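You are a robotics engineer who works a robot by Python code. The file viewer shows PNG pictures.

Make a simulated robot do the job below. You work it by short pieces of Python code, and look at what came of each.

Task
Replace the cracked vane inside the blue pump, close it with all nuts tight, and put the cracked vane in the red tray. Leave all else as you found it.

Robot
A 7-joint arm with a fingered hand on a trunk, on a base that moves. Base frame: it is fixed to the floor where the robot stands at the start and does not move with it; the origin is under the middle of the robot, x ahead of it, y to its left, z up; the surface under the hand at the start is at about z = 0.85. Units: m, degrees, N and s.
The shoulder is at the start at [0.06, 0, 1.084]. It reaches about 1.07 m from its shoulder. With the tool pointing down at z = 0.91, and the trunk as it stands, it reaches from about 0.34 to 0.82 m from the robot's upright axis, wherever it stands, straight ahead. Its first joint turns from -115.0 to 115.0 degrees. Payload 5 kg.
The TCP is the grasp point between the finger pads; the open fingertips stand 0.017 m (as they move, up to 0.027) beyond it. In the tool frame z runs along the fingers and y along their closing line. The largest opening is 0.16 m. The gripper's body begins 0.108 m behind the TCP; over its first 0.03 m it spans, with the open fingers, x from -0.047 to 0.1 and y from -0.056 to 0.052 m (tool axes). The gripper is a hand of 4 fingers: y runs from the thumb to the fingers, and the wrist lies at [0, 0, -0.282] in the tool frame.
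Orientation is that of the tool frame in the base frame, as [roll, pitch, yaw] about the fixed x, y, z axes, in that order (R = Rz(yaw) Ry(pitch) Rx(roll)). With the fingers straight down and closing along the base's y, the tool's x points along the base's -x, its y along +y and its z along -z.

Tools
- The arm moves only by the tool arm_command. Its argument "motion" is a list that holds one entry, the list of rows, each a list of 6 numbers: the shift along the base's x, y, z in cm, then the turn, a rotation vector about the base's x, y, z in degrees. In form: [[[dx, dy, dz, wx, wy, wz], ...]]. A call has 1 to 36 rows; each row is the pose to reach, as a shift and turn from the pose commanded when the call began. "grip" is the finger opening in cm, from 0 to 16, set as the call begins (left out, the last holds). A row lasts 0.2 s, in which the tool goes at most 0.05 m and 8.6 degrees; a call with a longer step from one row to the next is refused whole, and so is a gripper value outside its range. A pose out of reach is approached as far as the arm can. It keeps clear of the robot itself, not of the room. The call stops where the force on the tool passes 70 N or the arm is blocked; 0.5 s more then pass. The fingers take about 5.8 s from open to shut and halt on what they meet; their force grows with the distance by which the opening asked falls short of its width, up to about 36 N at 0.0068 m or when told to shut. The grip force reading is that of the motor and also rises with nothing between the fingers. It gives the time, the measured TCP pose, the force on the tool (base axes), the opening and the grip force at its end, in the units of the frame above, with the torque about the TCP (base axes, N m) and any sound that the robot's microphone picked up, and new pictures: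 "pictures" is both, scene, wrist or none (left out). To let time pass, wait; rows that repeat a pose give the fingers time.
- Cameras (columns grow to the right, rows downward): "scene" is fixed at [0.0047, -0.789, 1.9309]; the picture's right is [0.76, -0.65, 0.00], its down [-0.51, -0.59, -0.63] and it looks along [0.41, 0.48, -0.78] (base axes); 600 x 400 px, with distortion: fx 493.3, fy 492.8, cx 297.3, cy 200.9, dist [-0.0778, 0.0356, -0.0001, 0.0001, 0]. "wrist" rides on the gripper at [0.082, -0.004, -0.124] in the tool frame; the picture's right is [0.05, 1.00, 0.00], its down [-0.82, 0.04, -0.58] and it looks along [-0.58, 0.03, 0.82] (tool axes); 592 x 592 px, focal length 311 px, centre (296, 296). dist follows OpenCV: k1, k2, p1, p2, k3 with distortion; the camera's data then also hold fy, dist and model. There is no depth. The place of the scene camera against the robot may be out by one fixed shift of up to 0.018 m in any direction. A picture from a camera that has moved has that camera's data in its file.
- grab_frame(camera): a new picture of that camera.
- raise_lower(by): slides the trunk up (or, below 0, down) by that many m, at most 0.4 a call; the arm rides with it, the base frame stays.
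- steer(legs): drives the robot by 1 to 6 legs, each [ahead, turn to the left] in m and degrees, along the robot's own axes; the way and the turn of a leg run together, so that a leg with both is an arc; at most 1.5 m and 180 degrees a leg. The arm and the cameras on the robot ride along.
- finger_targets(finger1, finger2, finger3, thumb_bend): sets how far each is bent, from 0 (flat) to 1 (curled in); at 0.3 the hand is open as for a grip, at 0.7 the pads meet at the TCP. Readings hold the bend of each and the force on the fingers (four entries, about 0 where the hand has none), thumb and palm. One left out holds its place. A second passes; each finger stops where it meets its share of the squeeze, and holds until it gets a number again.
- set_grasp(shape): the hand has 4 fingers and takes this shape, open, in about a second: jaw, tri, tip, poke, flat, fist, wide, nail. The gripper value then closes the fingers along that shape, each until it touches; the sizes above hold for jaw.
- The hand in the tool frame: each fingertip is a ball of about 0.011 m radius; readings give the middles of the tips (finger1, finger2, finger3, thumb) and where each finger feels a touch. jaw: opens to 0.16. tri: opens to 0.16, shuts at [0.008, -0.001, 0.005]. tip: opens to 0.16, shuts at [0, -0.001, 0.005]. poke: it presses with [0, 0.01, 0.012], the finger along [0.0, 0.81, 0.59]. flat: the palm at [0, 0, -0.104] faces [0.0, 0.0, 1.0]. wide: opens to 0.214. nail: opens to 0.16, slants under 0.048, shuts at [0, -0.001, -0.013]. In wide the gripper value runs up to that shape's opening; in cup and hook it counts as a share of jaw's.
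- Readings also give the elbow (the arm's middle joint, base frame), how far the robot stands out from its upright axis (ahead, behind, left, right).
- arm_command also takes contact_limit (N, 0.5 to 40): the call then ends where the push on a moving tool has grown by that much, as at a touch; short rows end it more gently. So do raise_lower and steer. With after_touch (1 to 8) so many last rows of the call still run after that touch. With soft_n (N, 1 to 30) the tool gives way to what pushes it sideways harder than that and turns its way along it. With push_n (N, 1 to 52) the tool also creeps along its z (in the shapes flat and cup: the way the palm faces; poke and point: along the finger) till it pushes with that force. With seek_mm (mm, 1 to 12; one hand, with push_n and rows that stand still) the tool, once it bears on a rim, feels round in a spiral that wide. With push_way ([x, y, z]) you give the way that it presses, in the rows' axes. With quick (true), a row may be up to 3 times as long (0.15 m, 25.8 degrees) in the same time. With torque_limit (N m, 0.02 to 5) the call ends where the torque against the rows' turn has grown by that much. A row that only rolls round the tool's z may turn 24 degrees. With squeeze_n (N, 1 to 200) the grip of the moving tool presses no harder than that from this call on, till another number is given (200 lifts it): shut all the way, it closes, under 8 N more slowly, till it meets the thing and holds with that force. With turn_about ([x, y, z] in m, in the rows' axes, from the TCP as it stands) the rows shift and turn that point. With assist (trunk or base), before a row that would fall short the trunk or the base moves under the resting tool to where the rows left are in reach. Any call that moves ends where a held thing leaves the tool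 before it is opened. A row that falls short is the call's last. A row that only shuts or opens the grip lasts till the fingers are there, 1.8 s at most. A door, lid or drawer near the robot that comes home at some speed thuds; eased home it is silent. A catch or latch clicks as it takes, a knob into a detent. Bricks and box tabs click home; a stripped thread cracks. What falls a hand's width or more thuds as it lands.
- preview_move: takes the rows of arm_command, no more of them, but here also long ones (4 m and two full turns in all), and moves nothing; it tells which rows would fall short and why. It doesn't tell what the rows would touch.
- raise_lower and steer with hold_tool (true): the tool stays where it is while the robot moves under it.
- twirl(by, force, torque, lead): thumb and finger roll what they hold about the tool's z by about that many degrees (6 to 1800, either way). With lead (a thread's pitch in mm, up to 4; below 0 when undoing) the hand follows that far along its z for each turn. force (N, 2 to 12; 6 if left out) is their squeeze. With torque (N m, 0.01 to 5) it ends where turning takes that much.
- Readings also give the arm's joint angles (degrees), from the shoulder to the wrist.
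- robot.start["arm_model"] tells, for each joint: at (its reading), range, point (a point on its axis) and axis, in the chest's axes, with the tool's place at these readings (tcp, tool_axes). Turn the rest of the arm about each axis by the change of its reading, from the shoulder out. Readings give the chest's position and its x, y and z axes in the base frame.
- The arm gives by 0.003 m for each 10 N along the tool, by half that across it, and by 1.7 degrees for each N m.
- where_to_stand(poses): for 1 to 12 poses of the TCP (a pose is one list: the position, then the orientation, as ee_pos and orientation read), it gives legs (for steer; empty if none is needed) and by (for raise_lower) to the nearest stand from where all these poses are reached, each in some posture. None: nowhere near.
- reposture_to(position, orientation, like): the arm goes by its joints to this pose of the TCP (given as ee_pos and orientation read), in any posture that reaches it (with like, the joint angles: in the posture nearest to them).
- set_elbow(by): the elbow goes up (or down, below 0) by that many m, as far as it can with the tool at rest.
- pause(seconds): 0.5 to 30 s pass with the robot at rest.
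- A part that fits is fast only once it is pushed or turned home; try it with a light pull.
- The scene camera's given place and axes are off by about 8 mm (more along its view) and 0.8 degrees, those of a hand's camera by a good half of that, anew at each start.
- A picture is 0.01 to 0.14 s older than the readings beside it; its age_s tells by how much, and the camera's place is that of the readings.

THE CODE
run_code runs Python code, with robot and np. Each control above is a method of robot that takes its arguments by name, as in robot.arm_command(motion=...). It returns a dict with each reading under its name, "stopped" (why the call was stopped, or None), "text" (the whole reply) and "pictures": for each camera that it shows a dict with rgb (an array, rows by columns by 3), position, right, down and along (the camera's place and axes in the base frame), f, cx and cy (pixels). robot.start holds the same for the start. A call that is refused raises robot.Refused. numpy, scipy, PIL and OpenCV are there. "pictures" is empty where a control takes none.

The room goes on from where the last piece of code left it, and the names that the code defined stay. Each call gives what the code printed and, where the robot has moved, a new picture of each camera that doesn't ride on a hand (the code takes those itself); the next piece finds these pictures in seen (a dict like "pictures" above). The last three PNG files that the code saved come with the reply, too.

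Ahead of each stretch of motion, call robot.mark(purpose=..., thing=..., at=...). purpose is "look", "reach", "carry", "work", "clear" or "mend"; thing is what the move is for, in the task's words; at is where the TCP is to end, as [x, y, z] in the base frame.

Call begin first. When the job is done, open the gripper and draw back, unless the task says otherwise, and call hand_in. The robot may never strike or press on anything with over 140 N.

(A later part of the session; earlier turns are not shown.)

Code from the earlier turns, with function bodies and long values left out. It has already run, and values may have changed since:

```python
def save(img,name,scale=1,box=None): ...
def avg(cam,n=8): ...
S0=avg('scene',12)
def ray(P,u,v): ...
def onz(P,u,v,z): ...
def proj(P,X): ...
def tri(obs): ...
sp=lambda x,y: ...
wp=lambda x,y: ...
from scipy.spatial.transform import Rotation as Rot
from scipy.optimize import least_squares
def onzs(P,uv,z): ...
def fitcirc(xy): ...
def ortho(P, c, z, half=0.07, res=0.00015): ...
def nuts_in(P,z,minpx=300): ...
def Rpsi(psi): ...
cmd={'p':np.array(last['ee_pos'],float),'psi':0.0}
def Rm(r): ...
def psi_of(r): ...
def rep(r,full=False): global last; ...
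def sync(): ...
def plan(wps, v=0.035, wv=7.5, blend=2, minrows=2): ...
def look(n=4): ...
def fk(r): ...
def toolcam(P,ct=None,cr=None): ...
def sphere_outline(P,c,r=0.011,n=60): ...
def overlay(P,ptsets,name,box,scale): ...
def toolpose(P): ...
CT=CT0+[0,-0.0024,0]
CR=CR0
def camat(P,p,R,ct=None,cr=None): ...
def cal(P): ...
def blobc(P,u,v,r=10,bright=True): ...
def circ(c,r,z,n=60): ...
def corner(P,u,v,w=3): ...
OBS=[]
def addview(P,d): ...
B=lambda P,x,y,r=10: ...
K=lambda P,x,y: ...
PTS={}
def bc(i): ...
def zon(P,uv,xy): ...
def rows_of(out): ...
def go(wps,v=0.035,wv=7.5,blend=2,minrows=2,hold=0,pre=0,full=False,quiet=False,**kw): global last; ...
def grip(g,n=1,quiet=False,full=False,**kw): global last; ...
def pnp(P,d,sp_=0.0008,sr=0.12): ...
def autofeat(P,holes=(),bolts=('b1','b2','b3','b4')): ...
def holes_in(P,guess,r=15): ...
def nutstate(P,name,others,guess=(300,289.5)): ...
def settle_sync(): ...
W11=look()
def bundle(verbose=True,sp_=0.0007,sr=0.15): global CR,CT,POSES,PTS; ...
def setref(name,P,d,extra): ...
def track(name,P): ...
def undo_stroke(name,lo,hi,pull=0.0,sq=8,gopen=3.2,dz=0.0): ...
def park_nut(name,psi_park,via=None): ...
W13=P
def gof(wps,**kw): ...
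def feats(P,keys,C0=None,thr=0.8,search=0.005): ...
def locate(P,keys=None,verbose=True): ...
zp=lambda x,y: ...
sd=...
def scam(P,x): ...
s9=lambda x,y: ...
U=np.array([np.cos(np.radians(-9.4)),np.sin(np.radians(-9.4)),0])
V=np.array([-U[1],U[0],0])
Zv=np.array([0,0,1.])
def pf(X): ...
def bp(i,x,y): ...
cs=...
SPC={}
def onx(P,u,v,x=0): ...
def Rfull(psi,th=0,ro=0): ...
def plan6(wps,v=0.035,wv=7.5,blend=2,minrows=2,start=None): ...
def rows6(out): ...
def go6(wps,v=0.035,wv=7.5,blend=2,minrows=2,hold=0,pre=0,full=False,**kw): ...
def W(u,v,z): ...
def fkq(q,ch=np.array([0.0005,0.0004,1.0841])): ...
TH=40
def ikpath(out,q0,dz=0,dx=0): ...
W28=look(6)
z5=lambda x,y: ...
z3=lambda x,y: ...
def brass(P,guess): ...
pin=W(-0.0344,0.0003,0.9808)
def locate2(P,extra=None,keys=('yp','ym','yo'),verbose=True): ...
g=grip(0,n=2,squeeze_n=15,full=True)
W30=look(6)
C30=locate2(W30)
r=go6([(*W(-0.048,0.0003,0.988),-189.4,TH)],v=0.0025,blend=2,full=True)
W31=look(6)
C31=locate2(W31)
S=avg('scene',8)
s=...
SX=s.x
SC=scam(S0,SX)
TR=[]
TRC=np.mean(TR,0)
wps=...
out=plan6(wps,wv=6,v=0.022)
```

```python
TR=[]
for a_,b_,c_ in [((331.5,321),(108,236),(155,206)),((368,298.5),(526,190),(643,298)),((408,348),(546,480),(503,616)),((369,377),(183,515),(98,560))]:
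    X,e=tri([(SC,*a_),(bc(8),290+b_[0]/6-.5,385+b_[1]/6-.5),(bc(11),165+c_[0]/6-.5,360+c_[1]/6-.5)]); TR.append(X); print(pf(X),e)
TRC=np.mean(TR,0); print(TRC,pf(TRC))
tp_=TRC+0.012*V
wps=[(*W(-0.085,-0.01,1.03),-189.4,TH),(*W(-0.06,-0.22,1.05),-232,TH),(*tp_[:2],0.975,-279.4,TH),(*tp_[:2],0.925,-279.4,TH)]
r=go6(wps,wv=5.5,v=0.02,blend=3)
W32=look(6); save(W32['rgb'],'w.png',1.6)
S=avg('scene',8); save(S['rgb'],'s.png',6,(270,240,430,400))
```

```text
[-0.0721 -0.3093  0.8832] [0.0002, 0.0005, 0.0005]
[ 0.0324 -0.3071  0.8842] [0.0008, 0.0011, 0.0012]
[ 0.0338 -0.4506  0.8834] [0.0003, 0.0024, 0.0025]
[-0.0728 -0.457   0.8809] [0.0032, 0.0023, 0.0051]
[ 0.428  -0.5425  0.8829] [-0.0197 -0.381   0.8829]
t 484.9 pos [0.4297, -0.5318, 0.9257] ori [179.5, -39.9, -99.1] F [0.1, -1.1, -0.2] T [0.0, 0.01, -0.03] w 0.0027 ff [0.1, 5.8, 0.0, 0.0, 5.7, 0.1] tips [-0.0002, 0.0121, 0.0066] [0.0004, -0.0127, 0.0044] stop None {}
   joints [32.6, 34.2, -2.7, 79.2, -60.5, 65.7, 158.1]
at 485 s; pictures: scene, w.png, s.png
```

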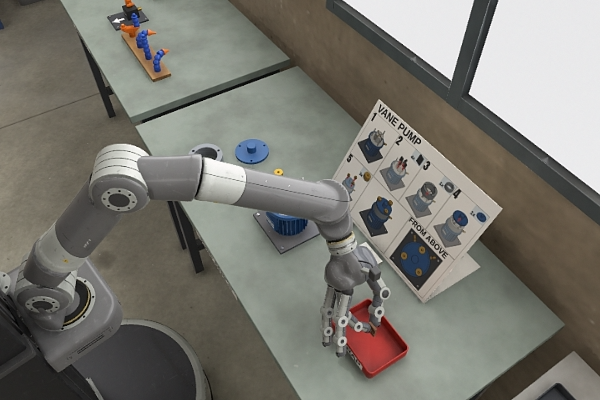

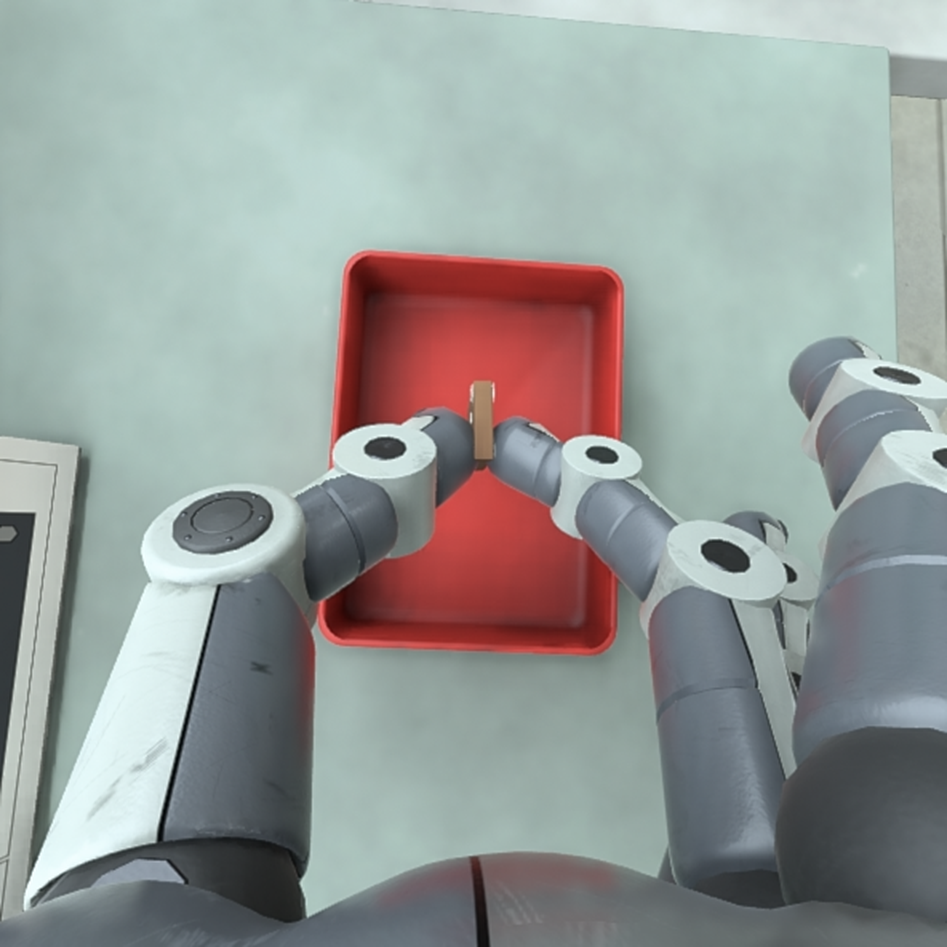

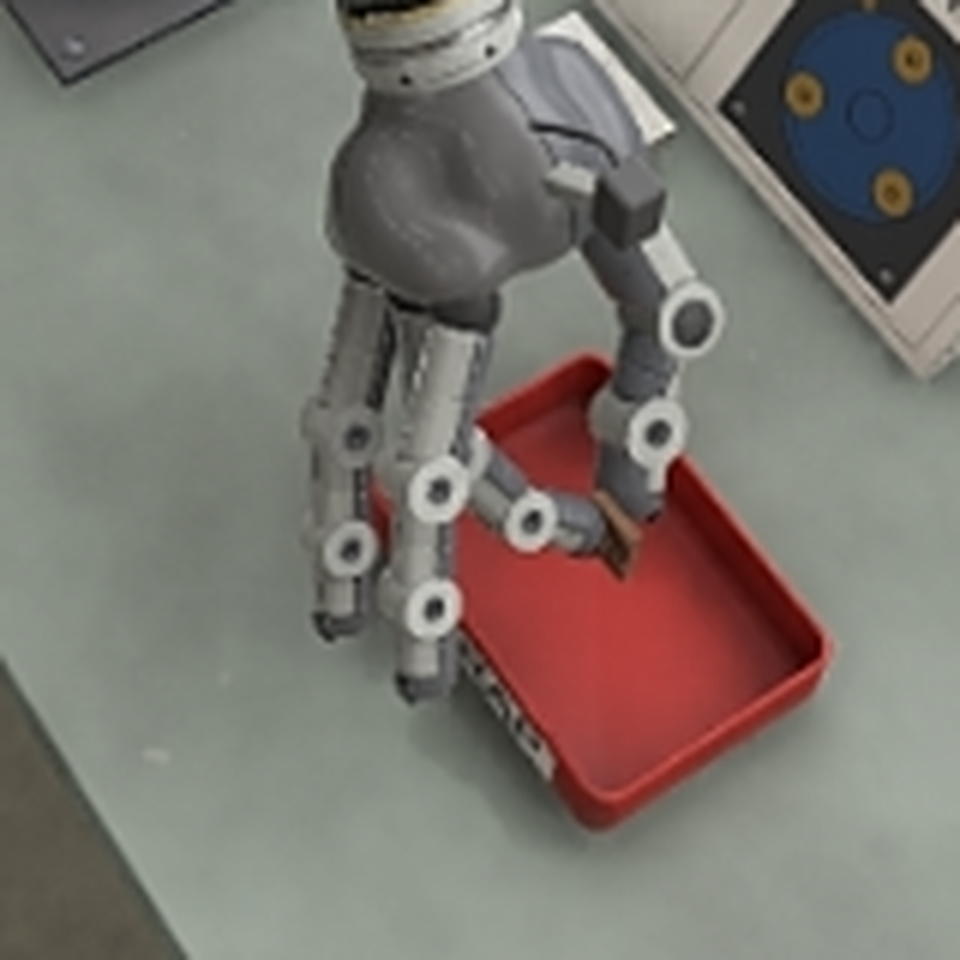

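```python
r=go6([(*tp_[:2],0.892,-279.4,TH),(*tp_[:2],0.8855,-279.4,TH)],v=0.004,blend=3,contact_limit=2.0)
robot.mark(purpose='clear',thing='cracked vane',at=[float(tp_[0]),float(tp_[1]),0.95])
grip(1.5,n=2)
W33=look(4); save(W33['rgb'],'a.png',5,(200,180,400,380))
spare=W(0.1106,-0.1937+0.0032,0.8808+0.0038)
robot.mark(purpose='reach',thing='spare vane',at=[float(x) for x in spare])
sh=spare+0.028*Zv+0.012*V
wps=[(*tp_[:2],0.95,-279.4,TH),(*(sh+0.04*Zv-0.015*U),-279.4,TH),(*sh,-279.4,TH)]
out=plan6(wps,v=0.022,blend=3); t=robot.preview_move(motion=[rows6(out)])['text']; print(t); assert 'fall short' not in t
r=go6(wps,v=0.022,blend=3)
if r['stopped'] and 'held thing' in r['stopped']: settle_sync(); r=go6(wps,v=0.022,blend=3)
W34=look(6); save(W34['rgb'],'w.png',1.6)
S=avg('scene',8); save(S['rgb'],'s.png',5,(260,160,440,390))
```

```text
t 488.2 pos [0.4294, -0.53, 0.8853] ori [179.5, -39.9, -99.1] F [-0.3, -0.8, 1.0] T [0.05, -0.01, 0.0] w 0.0027 ff [0.1, 5.8, 0.0, 0.0, 5.8, 0.0] tips [-0.0002, 0.0121, 0.0066] [0.0004, -0.0127, 0.0044] stop None {}
   joints [32.0, 36.3, -3.6, 81.9, -60.8, 61.3, 163.3]
t 489.9 pos [0.4295, -0.5301, 0.8852] ori [179.5, -39.9, -99.1] F [1.1, -0.9, 0.0] T [-0.02, 0.04, -0.03] w 0.0144 ff [0.0, 0.0, 0.0, 0.1, 0.0, 0.1] tips [0.0, 0.018, 0.0065] [0.0003, -0.0198, 0.0044] stop None {}
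every row is in reach
fingertips at the last pose, as now bent (base frame): [[0.464, -0.358, 0.944], [0.57, -0.365, 0.908], [0.474, -0.315, 0.903], [0.608, -0.37, 0.91]]
t 494.4 pos [0.5885, -0.3632, 0.9129] ori [179.5, -39.9, -99.1] F [0.6, 0.7, 0.0] T [0.0, 0.0, -0.02] w 0.0144 ff [0.1, 0.1, 0.0, 0.0, 0.1, 0.0] tips [0.0, 0.018, 0.0065] [0.0003, -0.0198, 0.0044] stop None {}
   joints [14.4, 47.7, -2.3, 57.8, -65.7, 88.3, 158.8]
at 494 s; pictures: scene, a.png, w.png, s.png
```

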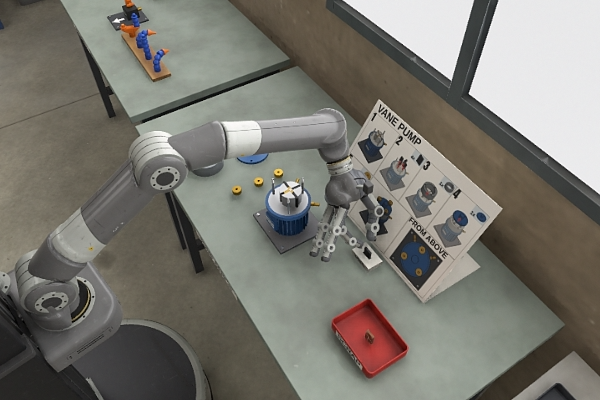

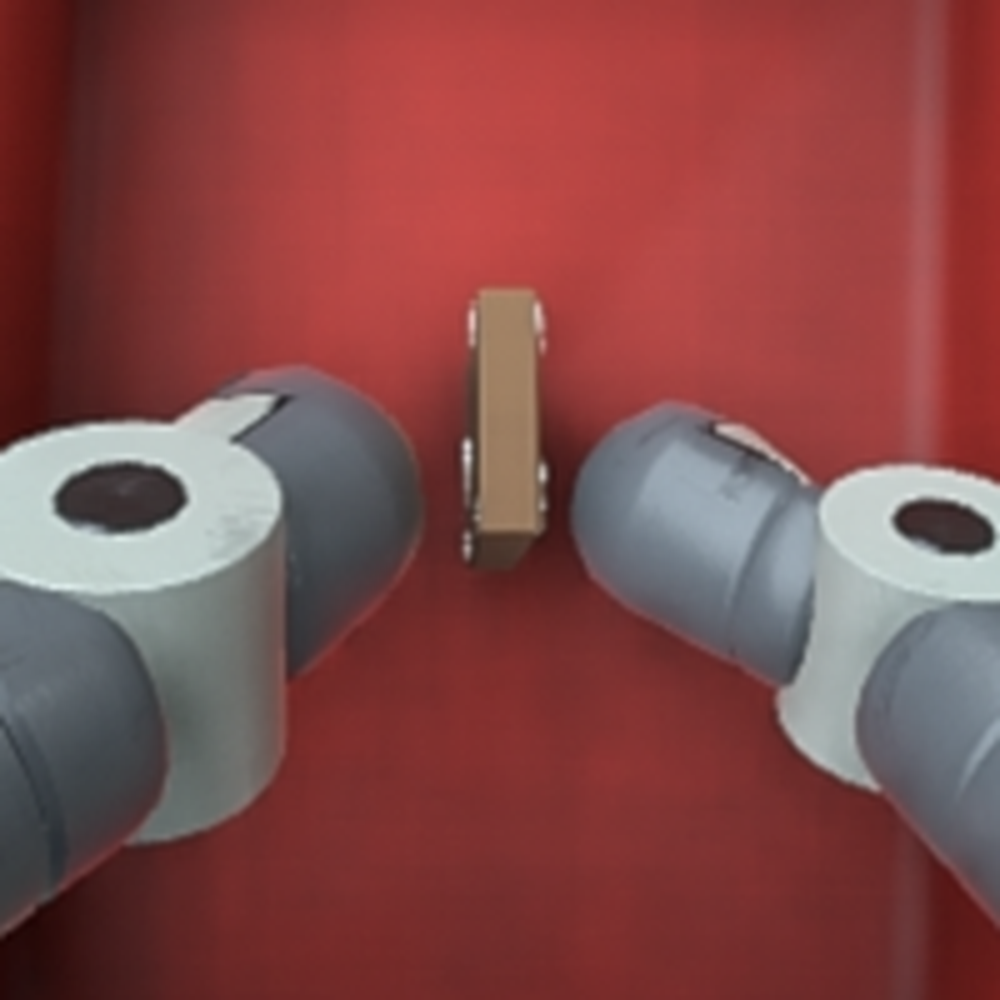

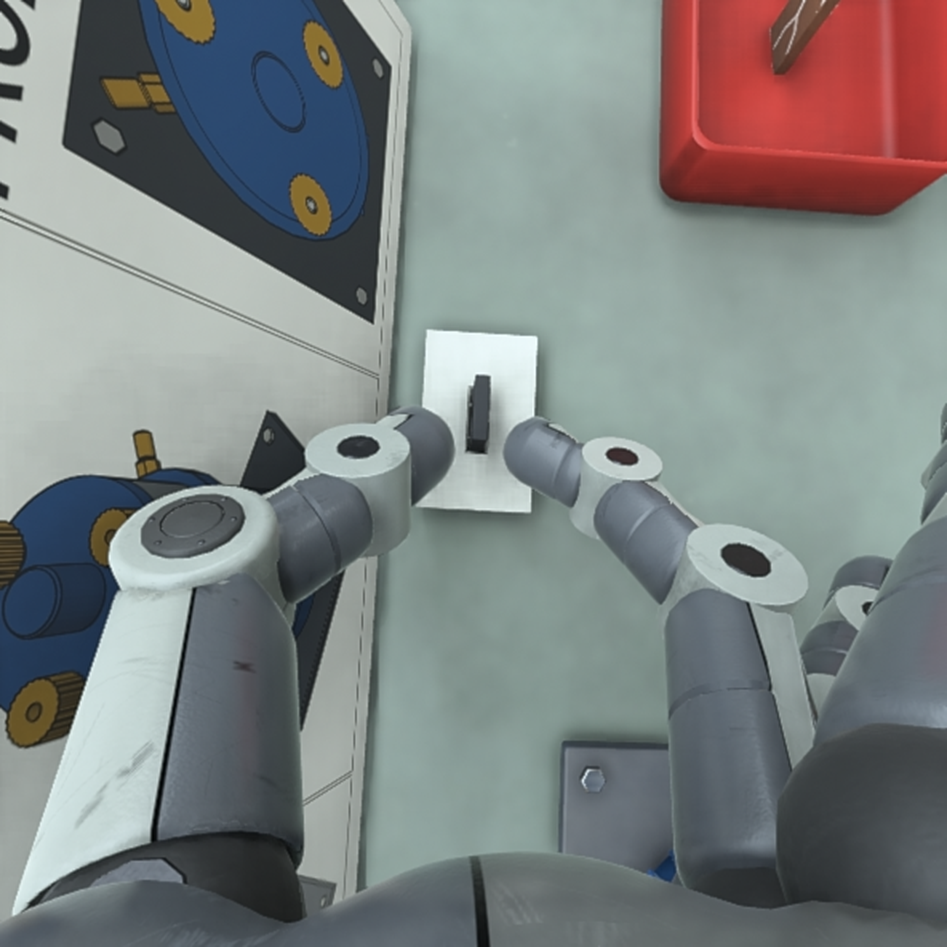

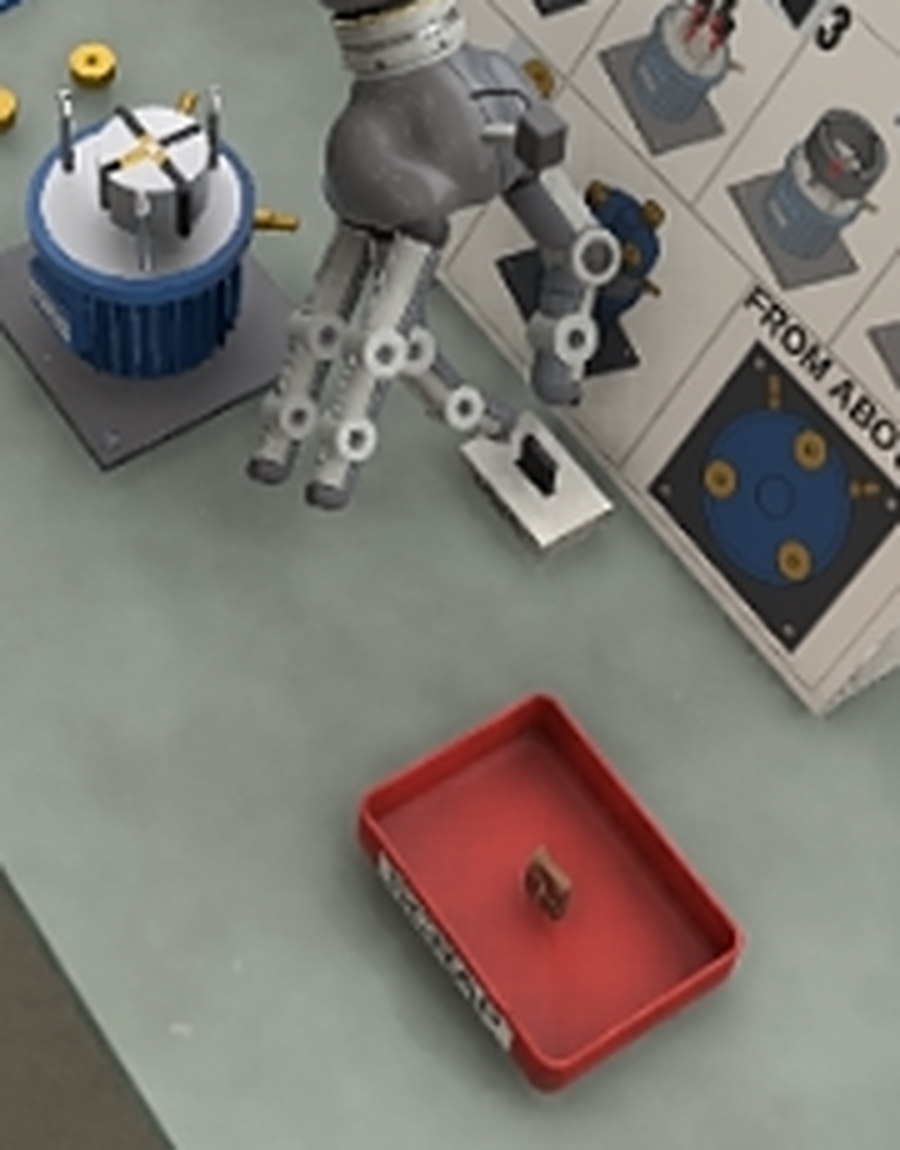

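```python
P=W34
d=dict(h2=K(P,537,337),h1=K(P,530,513),b4=np.array(wp(592,781)),c4=K(P,562,742),pBR=np.array(wp(410,29)))
OBS[11][1]['pBR']=np.array(wp(533,692))
addview(P,d); bundle(False); C34=bc(len(OBS)-1); print(pf(C34['tp']),C34['tR'].as_euler('xyz',degrees=True),pf(cmd['p']),pf(toolpose(P)[0]))
for k in ('h1','h2','h3','pBL','pBR','b4','c4','yo'): print(k,pf(PTS[k]))
for k,v in cs.items():
    X,e=tri([bp(*o) for o in v]); SPC[k]=X; print(k,pf(X))
for n,w_,s_ in [('centre',(278,92),(773,496)),('nut top',(186,3),(811,451)),('corner',(63,146),(760,340)),('corner2',(373,323),(649,490))]:
    X,e=tri([(C34,*wp(*w_)),(SC,260+s_[0]/5-.5,160+s_[1]/5-.5)]); print(n,pf(X),e,'model u',0.148+0.597*(X[2]-.853))
overlay(dict(C34,rgb=(255*(P['rgb']/255.)**.6).astype(np.uint8)),[proj(C34,np.array(list(SPC.values())))],'a.png',(260,215,340,305),12)
```

```text
[ 0.1109 -0.1786  0.9123] [179.4692 -39.889  -98.99  ] [ 0.1106 -0.1785  0.9126] [ 0.1107 -0.1789  0.9121]
h1 [ 0.0874 -0.1648  0.8661]
h2 [ 0.0877 -0.2347  0.8657]
h3 [ 0.1317 -0.165   0.8657]
pBL [0.1454 0.0436 0.8567]
pBR [ 0.1478 -0.3734  0.856 ]
b4 [ 0.0592 -0.0641  0.8616]
c4 [ 0.0699 -0.0746  0.855 ]
yo [-0.0035  0.0003  0.9839]
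near+y [ 0.1082 -0.1896  0.8866]
far+y [ 0.1123 -0.1893  0.8875]
near-y [ 0.1076 -0.2111  0.8879]
far-y [ 0.1122 -0.2117  0.8878]
centre [ 0.1786 -0.29    0.9114] [0.0002, 0.0002] model u 0.1828921393601453
nut top [ 0.1945 -0.2906  0.9371] [0.0008, 0.0008] model u 0.19817904185461438
corner [ 0.2051 -0.2358  0.9551] [0.0006, 0.0006] model u 0.20893139489085147
corner2 [ 0.1532 -0.2359  0.8664] [0.0003, 0.0003] model u 0.1560294263019764
at 494 s; pictures: a.png
```

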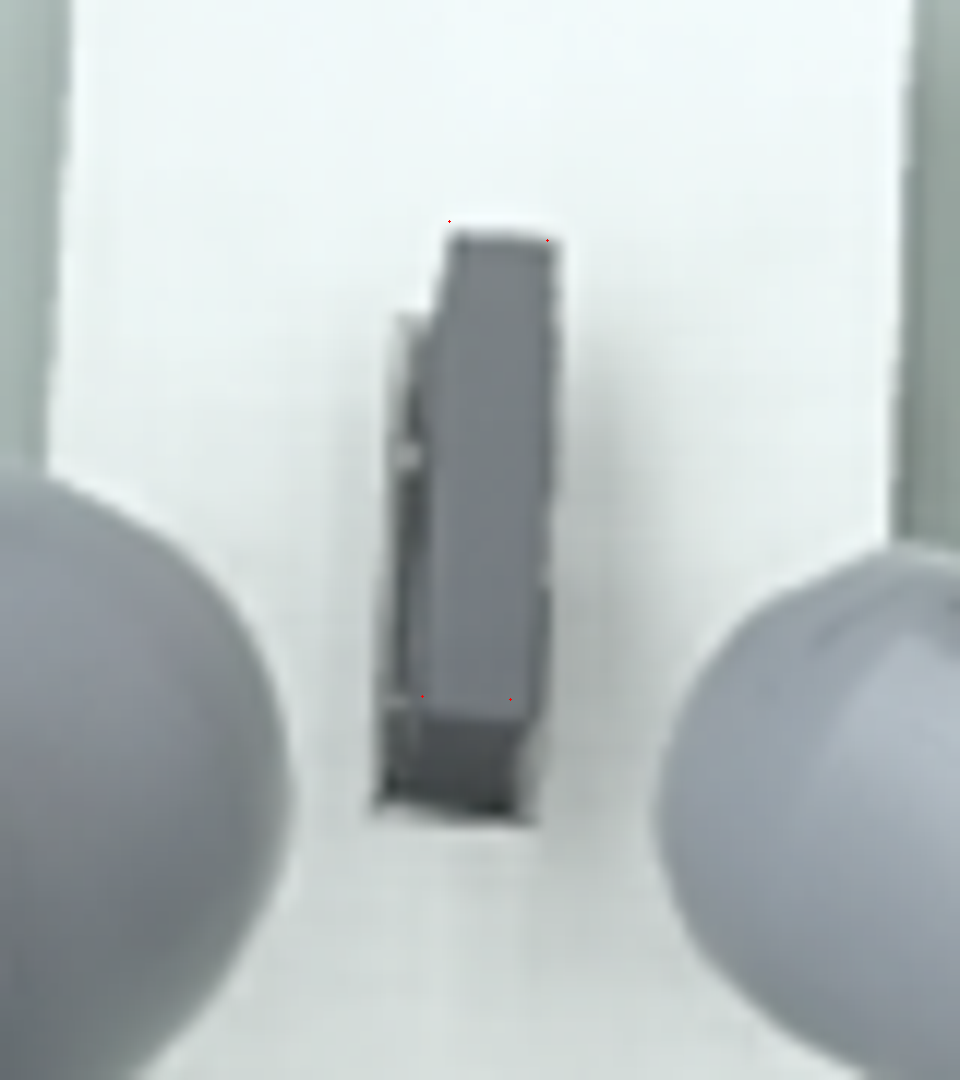

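```python
spare=W(0.1096,-0.1898,0.8853)
r=go6([(*spare,-279.4,TH)],v=0.0035,blend=2,contact_limit=2.0,grip=1.3)
W35=look(6); print(pf(toolpose(W35)[0]),r.get('touch'))
if not r['stopped']:
    g=grip(0,n=2,squeeze_n=25); print(g.get('touch'),g.get('mean force'))
W36=look(6)
gam=lambda a:(255*(a/255.)**.6).astype(np.uint8)
save(gam(np.hstack([W35['rgb'][215:325,255:345],W36['rgb'][215:325,255:345]])),'a.png',9)
```

```text
t 496.9 pos [0.5866, -0.3733, 0.8861] ori [179.6, -39.9, -99.1] F [-0.4, 0.8, 1.1] T [-0.03, 0.02, -0.01] w 0.0131 ff [0.0, 0.0, 0.0, 0.1, 0.6, 0.0] tips [0.0009, 0.0166, 0.0062] [0.0002, -0.0182, 0.0039] stop None {}
   joints [15.2, 48.7, -2.2, 59.9, -64.9, 84.5, 161.8]
[ 0.1099 -0.1894  0.8844] [None, None, None, [-0.0082, -0.0206, 0.0191]]
t 498.4 pos [0.5865, -0.3732, 0.886] ori [179.5, -39.9, -99.1] F [-0.9, -0.6, 0.0] T [-0.02, 0.01, 0.0] w 0.0017 ff [0.1, 10.5, 0.0, 0.1, 10.2, 0.1] tips [0.0004, 0.0113, 0.007] [0.0, -0.0134, 0.0039] stop None {}
[None, [-0.0004, 0.0028, 0.006], None, [-0.0002, -0.0033, 0.0039]] [-0.03, 0.16, 0.52]
at 498 s; pictures: scene, a.png
```

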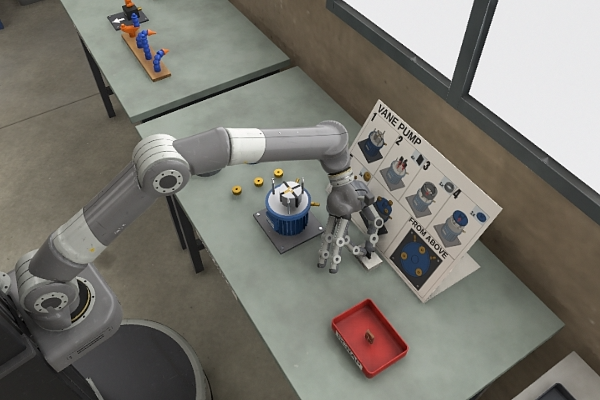

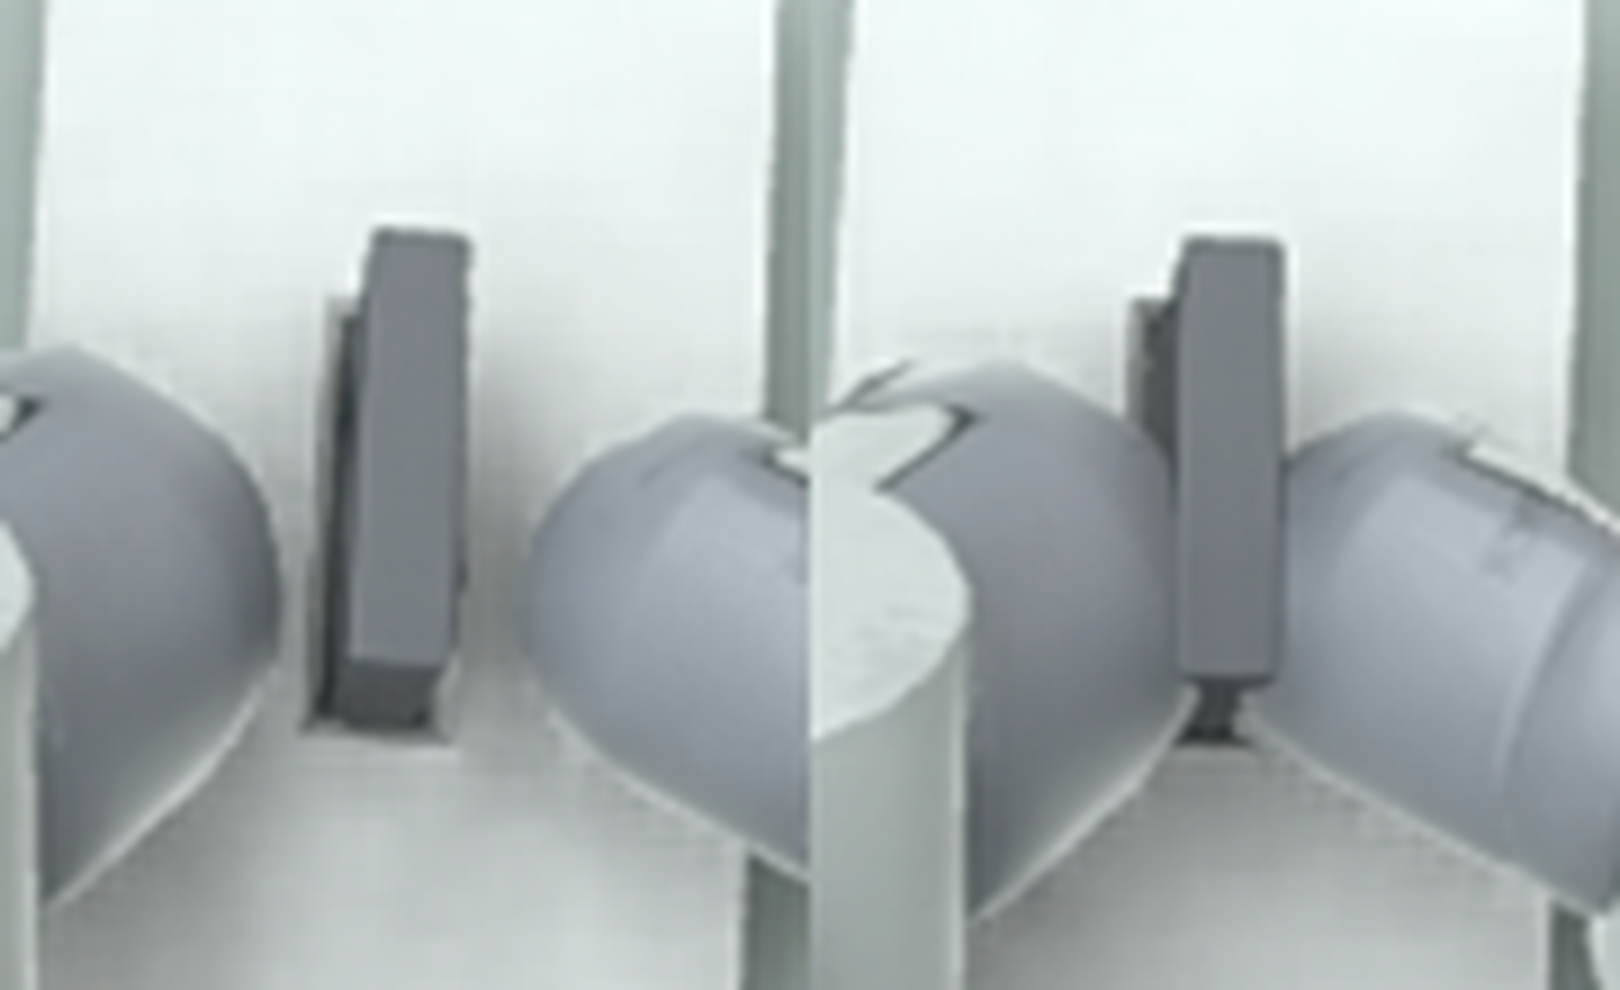

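```python
robot.mark(purpose='carry',thing='spare vane',at=[float(x) for x in pin])
r=go6([(*(spare+0.032*Zv),-279.4,TH)],v=0.004,blend=2); print(r.get('touch'))
W37=look(8); save(gam(W37['rgb'][225:315,265:335]),'a.png',13)
S37=avg('scene',12); save(S37['rgb'],'s.png',14,(335,215,400,275))
```

```text
t 501.1 pos [0.5863, -0.3749, 0.9179] ori [179.5, -39.9, -99.1] F [0.1, 0.0, -0.4] T [-0.01, 0.01, 0.01] w 0.0017 ff [0.1, 10.3, 0.0, 0.1, 10.3, 0.0] tips [0.0004, 0.0113, 0.007] [0.0, -0.0134, 0.0039] stop None {}
   joints [14.8, 47.6, -3.2, 57.1, -64.8, 87.9, 157.5]
[None, [0.0004, 0.0031, 0.005], None, [-0.0003, -0.003, 0.0042]]
at 501 s; pictures: scene, a.png, s.png
```

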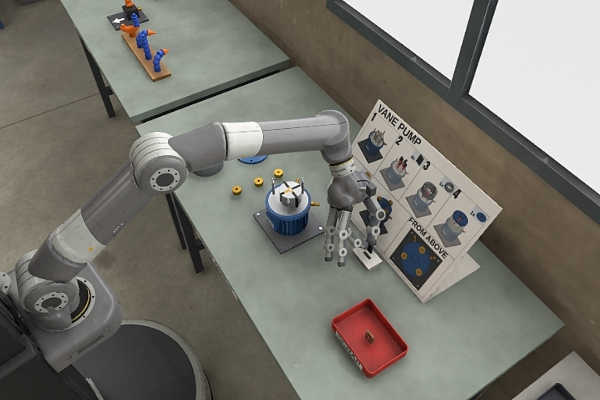

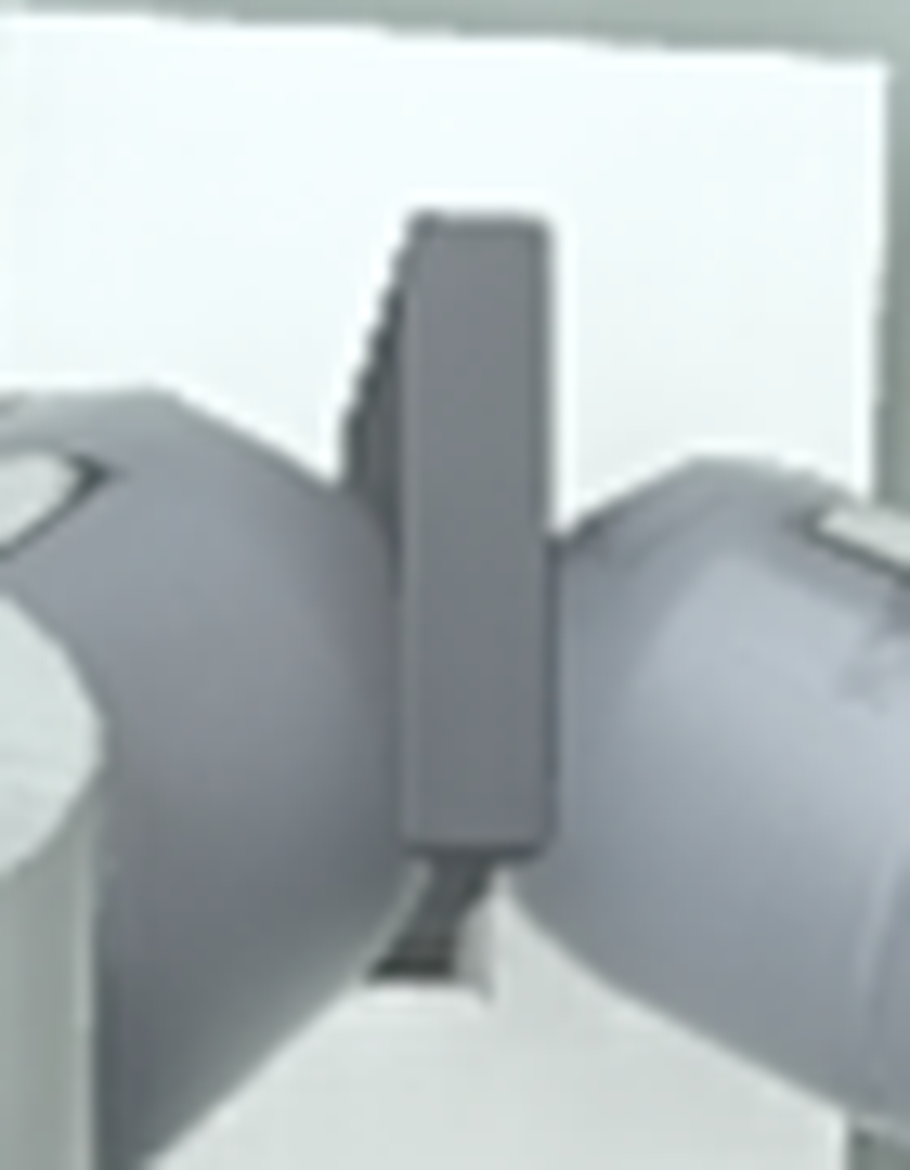

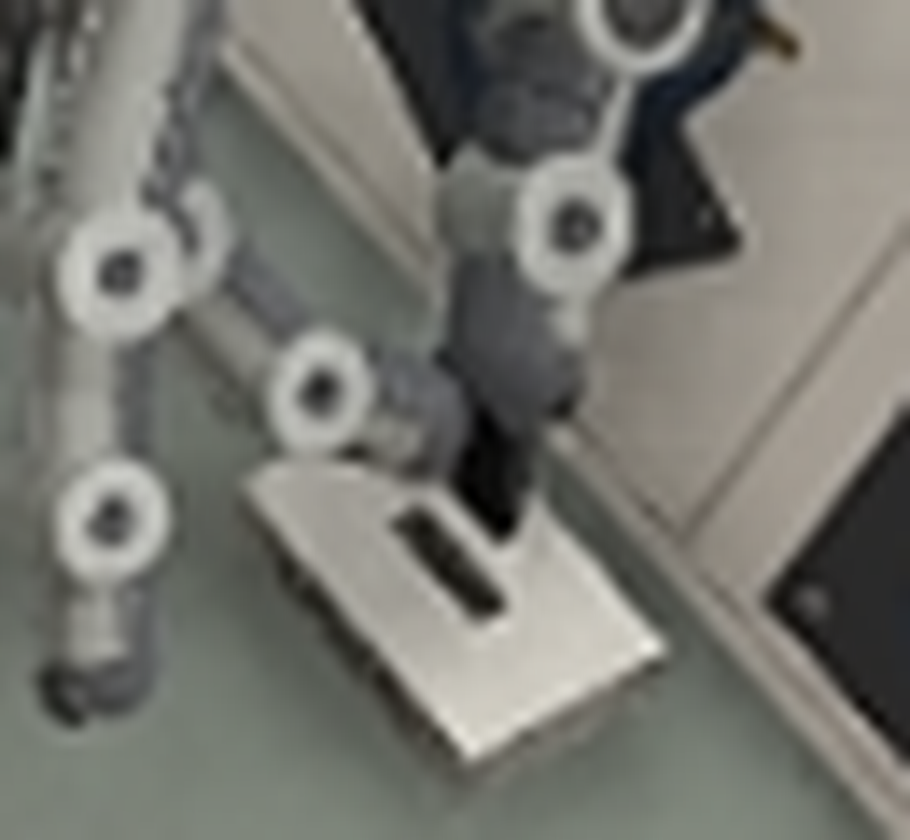

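```python
LV,TV,HV=0.0227,0.0052,0.0355
RP=Rot.from_matrix(np.array([U,V,Zv]).T)   # pump axes
Rnom=Rfull(-189.4,TH).inv()*RP              # vane axes in the tool frame, nominal
def vane_pose(x): return Rnom.apply(np.array([-0.001,0,0.002])+x[:3]*1e-3),Rnom*Rot.from_rotvec(np.radians(x[3:6]))
VC={'til':(LV,TV/2,0),'tir':(LV,-TV/2,0),'tol':(0,TV/2,0),'tor':(0,-TV/2,0),'bil':(LV,TV/2,-HV),'bir':(LV,-TV/2,-HV),'bol':(0,TV/2,-HV),'bor':(0,-TV/2,-HV)}
def fit_vane(P,d):
    T=toolcam(P,CT,CR)
    def f(x):
        p,R=vane_pose(x); return np.r_[((proj(T,p+R.apply([VC[k] for k in d]))-np.array(list(d.values())))/0.3).ravel(),x[2]/1.0,x[4]/2.0]
    s=least_squares(f,np.zeros(6)); print('vane in hand',s.x.round(2),'res',abs(s.fun).max().round(2)); return s.x
z13=lambda x,y:(265+x/13-.5,225+y/13-.5)
xv=fit_vane(W37,dict(til=z13(408,210),tir=z13(551,213),tol=z13(402,849),tor=z13(552,851),bil=z13(340,432)))
def tool_for_vane(xv,u,v,z):
    p,R=vane_pose(xv); Rt=RP*R.inv(); pt=W(u,v,z)-Rt.apply(p)
    s=least_squares(lambda a:(Rfull(*a)*Rt.inv()).as_rotvec(),[-189.4,TH,0]); return (*pt,*s.x)
hv=tool_for_vane(xv,-0.039,0.0003,0.984+HV+0.007); print(pf(hv[:3]),hv[3:])
wps=[(*W(0.09,-0.19,1.0),-272,TH,0),(*W(-0.02,-0.12,1.075),-228,TH,hv[5]/2),(*(np.array(hv[:3])+0.028*Zv-0.012*U),*hv[3:]),hv]
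out=plan6(wps,wv=5.5,v=0.02,blend=3); t=robot.preview_move(motion=[rows6(out)])['text']; print(len(out),t)
for o in out[::2]:
    R=Rfull(*o[3:]); print(pf(o[:3]),'f3',pf(o[:3]+R.apply([-.03,.095,.005])),'f1',pf(o[:3]+R.apply([.03,.095,.005])),'palm',pf(o[:3]+R.apply([-.047,0.04,-.108])))
```

```text
vane in hand [-0.81 -1.15  2.31  2.72  0.55  2.49] res 2.31
[-0.0371  0.0012  1.0222] (np.float64(-189.5830622812014), np.float64(40.557973364989316), np.float64(-3.5668382842641977))
26 every row is in reach
fingertips at the last pose, as now bent (base frame): [[0.479, -0.259, 1.043], [0.474, -0.175, 1.019], [0.432, -0.254, 1.005], [0.477, -0.151, 1.019]]
[ 0.1088 -0.1898  0.9207] f3 [ 0.0137 -0.1705  0.8976] f1 [ 0.0139 -0.2165  0.9361] palm [ 0.0682 -0.0846  0.9732]
[ 0.1031 -0.1899  0.9449] f3 [ 0.0073 -0.1742  0.9218] f1 [ 0.0093 -0.2201  0.9603] palm [ 0.0586 -0.0863  0.9974]
[ 0.0935 -0.1893  0.9819] f3 [-0.0031 -0.1798  0.9588] f1 [ 0.0018 -0.2255  0.9973] palm [ 0.0425 -0.0887  1.0344]
[ 0.0752 -0.1805  1.0094] f3 [-0.0219 -0.1829  0.9866] f1 [-0.0113 -0.2276  1.0251] palm [ 0.0124 -0.0869  1.062 ]
[ 0.0489 -0.1639  1.028 ] f3 [-0.0463 -0.1835  1.0057] f1 [-0.0277 -0.2256  1.0443] palm [-0.0292 -0.0828  1.0809]
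[ 0.0222 -0.1469  1.0462] f3 [-0.068  -0.1835  1.0245] f1 [-0.0419 -0.2214  1.0631] palm [-0.069  -0.0811  1.0993]
[-0.0042 -0.1296  1.064 ] f3 [-0.0864 -0.182   1.0428] f1 [-0.0538 -0.2144  1.0814] palm [-0.1056 -0.0812  1.1173]
[-0.0225 -0.1052  1.0709] f3 [-0.094  -0.1716  1.0503] f1 [-0.056  -0.1974  1.0889] palm [-0.1308 -0.0754  1.1243]
[-0.0315 -0.0723  1.0652] f3 [-0.0898 -0.1507  1.0452] f1 [-0.0478 -0.1689  1.0839] palm [-0.1434 -0.0622  1.1186]
[-0.0395 -0.0387  1.0583] f3 [-0.0829 -0.1264  1.0388] f1 [-0.0383 -0.1365  1.0777] palm [-0.1515 -0.0484  1.1116]
[-0.0457 -0.0091  1.0501] f3 [-0.0746 -0.1027  1.0311] f1 [-0.0291 -0.1054  1.0701] palm [-0.1548 -0.0361  1.1033]
[-0.0428  0.0012  1.0354] f3 [-0.0665 -0.0939  1.0166] f1 [-0.0209 -0.094   1.0556] palm [-0.1503 -0.0317  1.0886]
[-0.0378  0.0012  1.0238] f3 [-0.0615 -0.0939  1.005 ] f1 [-0.0159 -0.094   1.044 ] palm [-0.1453 -0.0317  1.077 ]
at 501 s; pictures: scene
```

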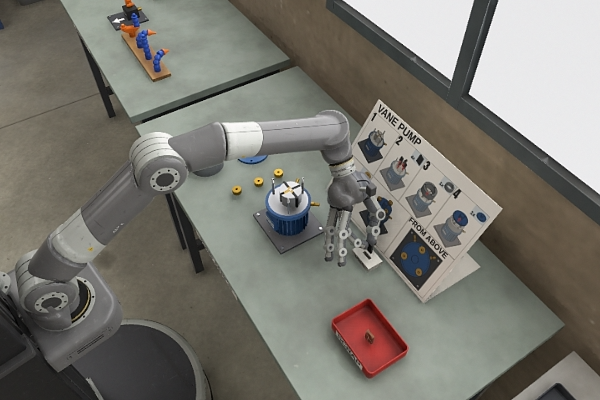

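```python
r=go6(wps,wv=5.0,v=0.018,blend=3,hold=1); print(r.get('touch'))
W38=look(8); C38=locate2(W38,keys=('yp','ym'))
save(gam(W38['rgb'][190:315,255:345]),'a.png',10); save(W38['rgb'],'w.png',1.6)
S38=avg('scene',12); save(S38['rgb'],'s.png',14,(255,160,325,225))
```

```text
t 507.0 pos [0.4726, -0.1617, 1.0224] ori [176.1, -40.2, -9.4] F [-0.2, 0.0, 0.1] T [-0.02, 0.0, 0.02] w 0.0031 ff [0.0, 9.9, 0.0, 0.0, 9.8, 0.1] tips [0.0003, 0.0098, 0.0062] [0.0, -0.0134, 0.0039] stop None {}
   joints [17.9, -6.7, 0.0, 119.4, -4.6, 31.2, 72.7]
[None, [-0.0005, 0.002, 0.0044], None, [0.0004, -0.0029, 0.0041]]
located [-0.0367  0.002   1.0238] [176.2  -40.26  -9.53] reading [-0.0379  0.0021  1.0214] cmd [-0.0371  0.0012  1.0222] ['h1', 'h2', 'h3', 'sA', 'sC', 'pBL', 'yp', 'ym'] 0.66
at 507 s; pictures: scene, a.png, w.png, s.png
```

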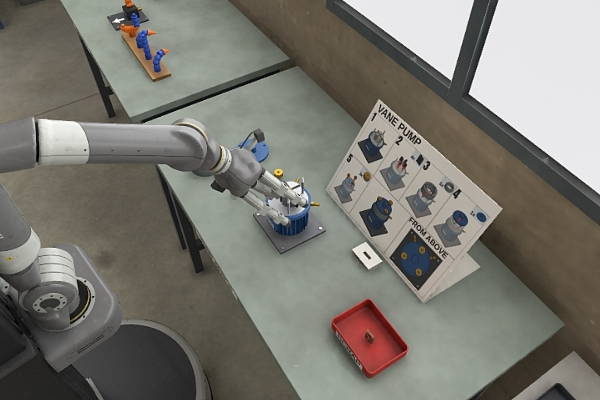

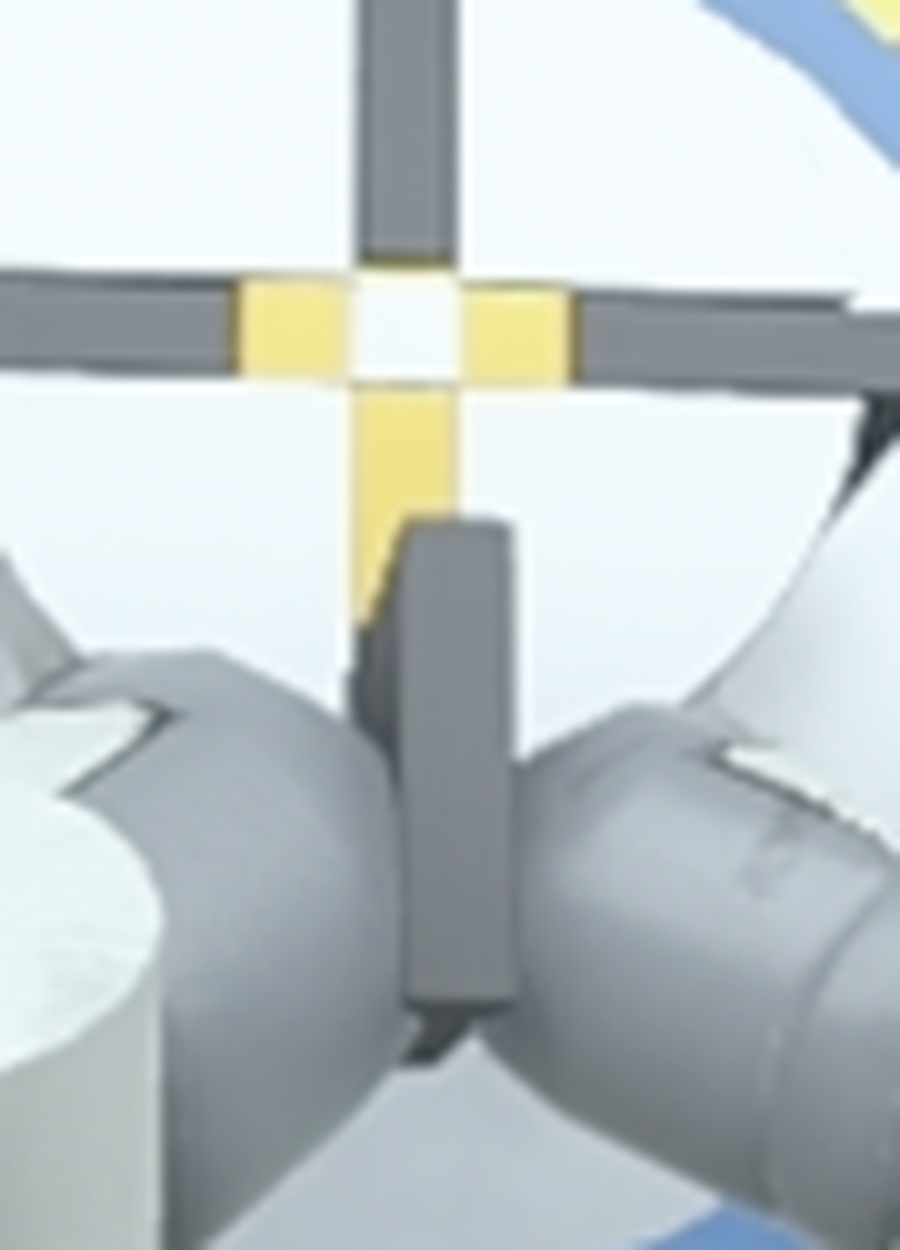

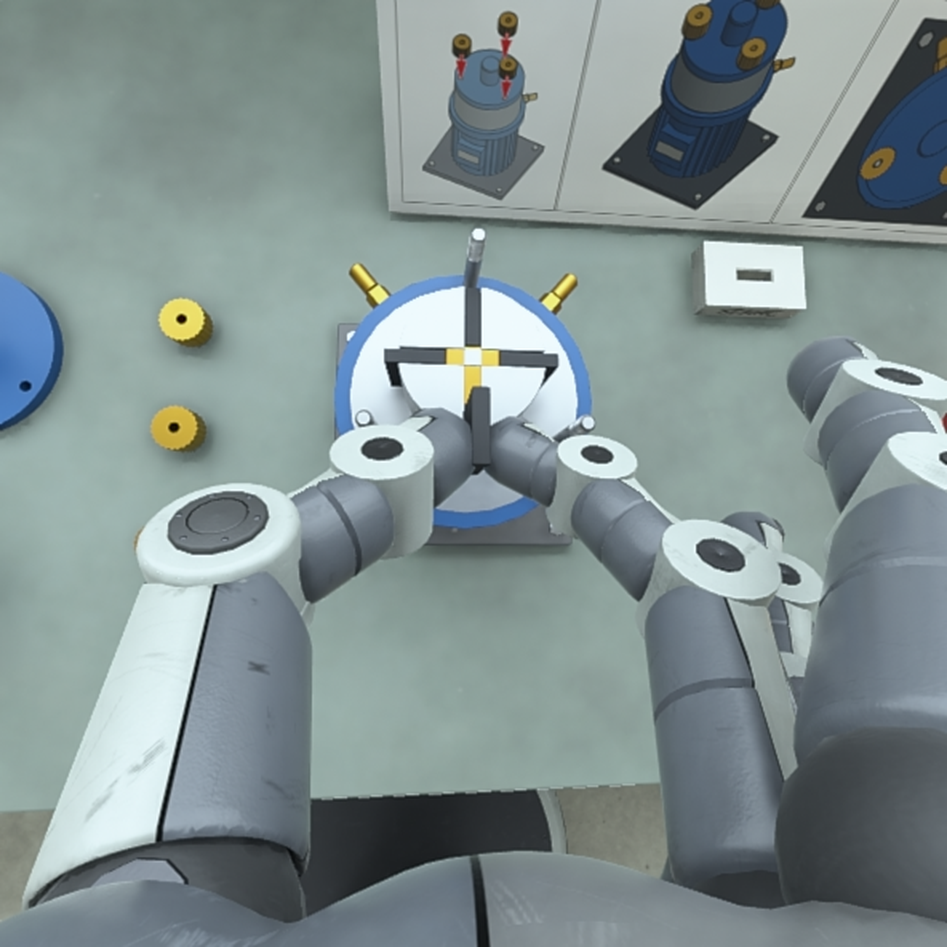

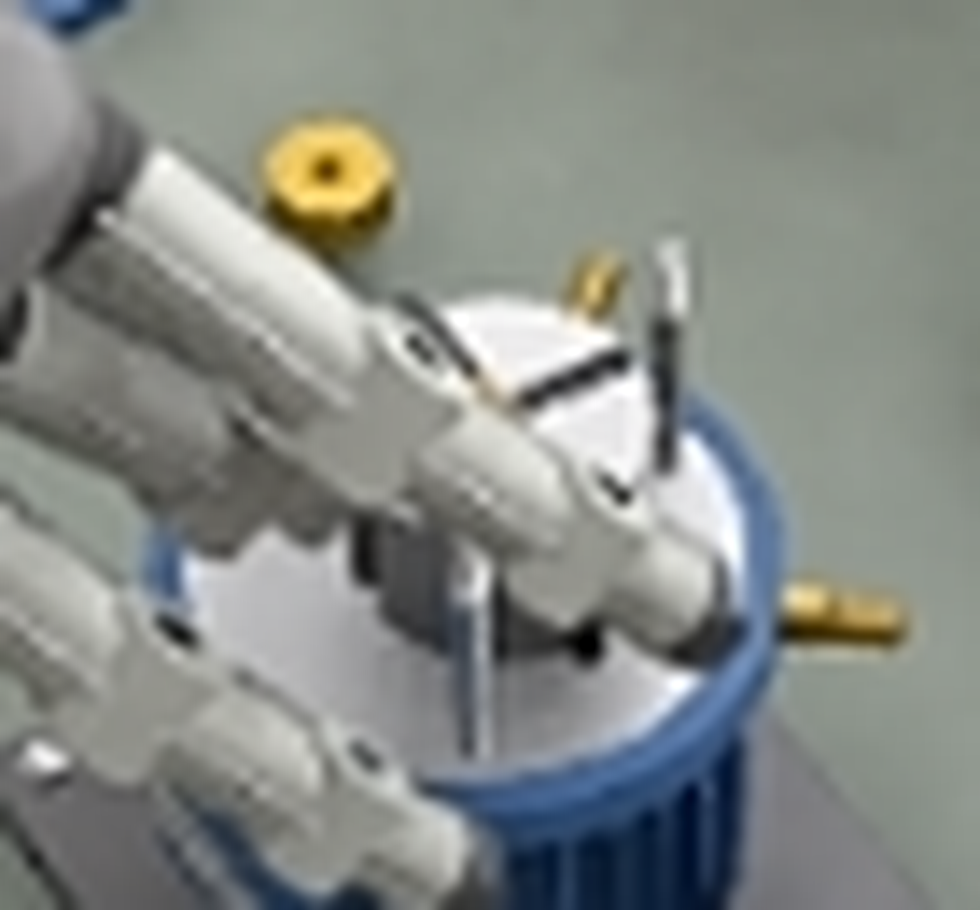

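```python
z10=lambda x,y:(255+x/10-.5,190+y/10-.5)
LV=0.0229
xv=fit_vane(W38,dict(til=z10(403,518),tir=z10(513,521),tol=z10(406,1002),tor=z10(519,1003),bil=z10(348,685),bor=z10(434,1064)))
def vane_world(C,xv):
    p,R=vane_pose(xv); return {k:pf(C['tp']+C['tR'].apply(p+R.apply(VC[k]))) for k in VC}
vw=vane_world(C38,xv)
for e in ('ti','to','bi','bo'): print(e,((vw[e+'l']+vw[e+'r'])/2*1000).round(2))
for n,p in dict(L=(353,420),R=(460,420),L2=(354,600),farL=(356,60),farR=(459,60),end=(362,630)).items(): print(n,(pf(onz(C38,*z10(*p),0.984))*1000).round(2))
p,R=vane_pose(xv)
overlay(dict(C38,rgb=gam(W38['rgb'])),[proj(C38,C38['tp']+C38['tR'].apply(p+R.apply(list(VC.values())))),proj(C38,np.array([W(u,v,0.984) for u in np.linspace(-.0203,0,12) for v in (0.0034,-0.0029)]))],'a.png',(270,215,330,305),13)
```

```text
vane in hand [-0.58 -1.    0.3   3.6   0.23  3.09] res 1.56
ti [ -15.62    1.39 1026.2 ]
to [ -38.31    1.19 1026.19]
bi [-15.6    1.82 990.7 ]
bo [-38.3    1.62 990.69]
L [  1.97   3.62 984.  ]
R [  2.17  -2.94 984.  ]
L2 [ -9.2   3.5 984. ]
farL [ 24.69   3.55 984.  ]
farR [ 24.95  -2.83 984.  ]
end [-11.04   3.01 984.  ]
at 507 s; pictures: a.png
```

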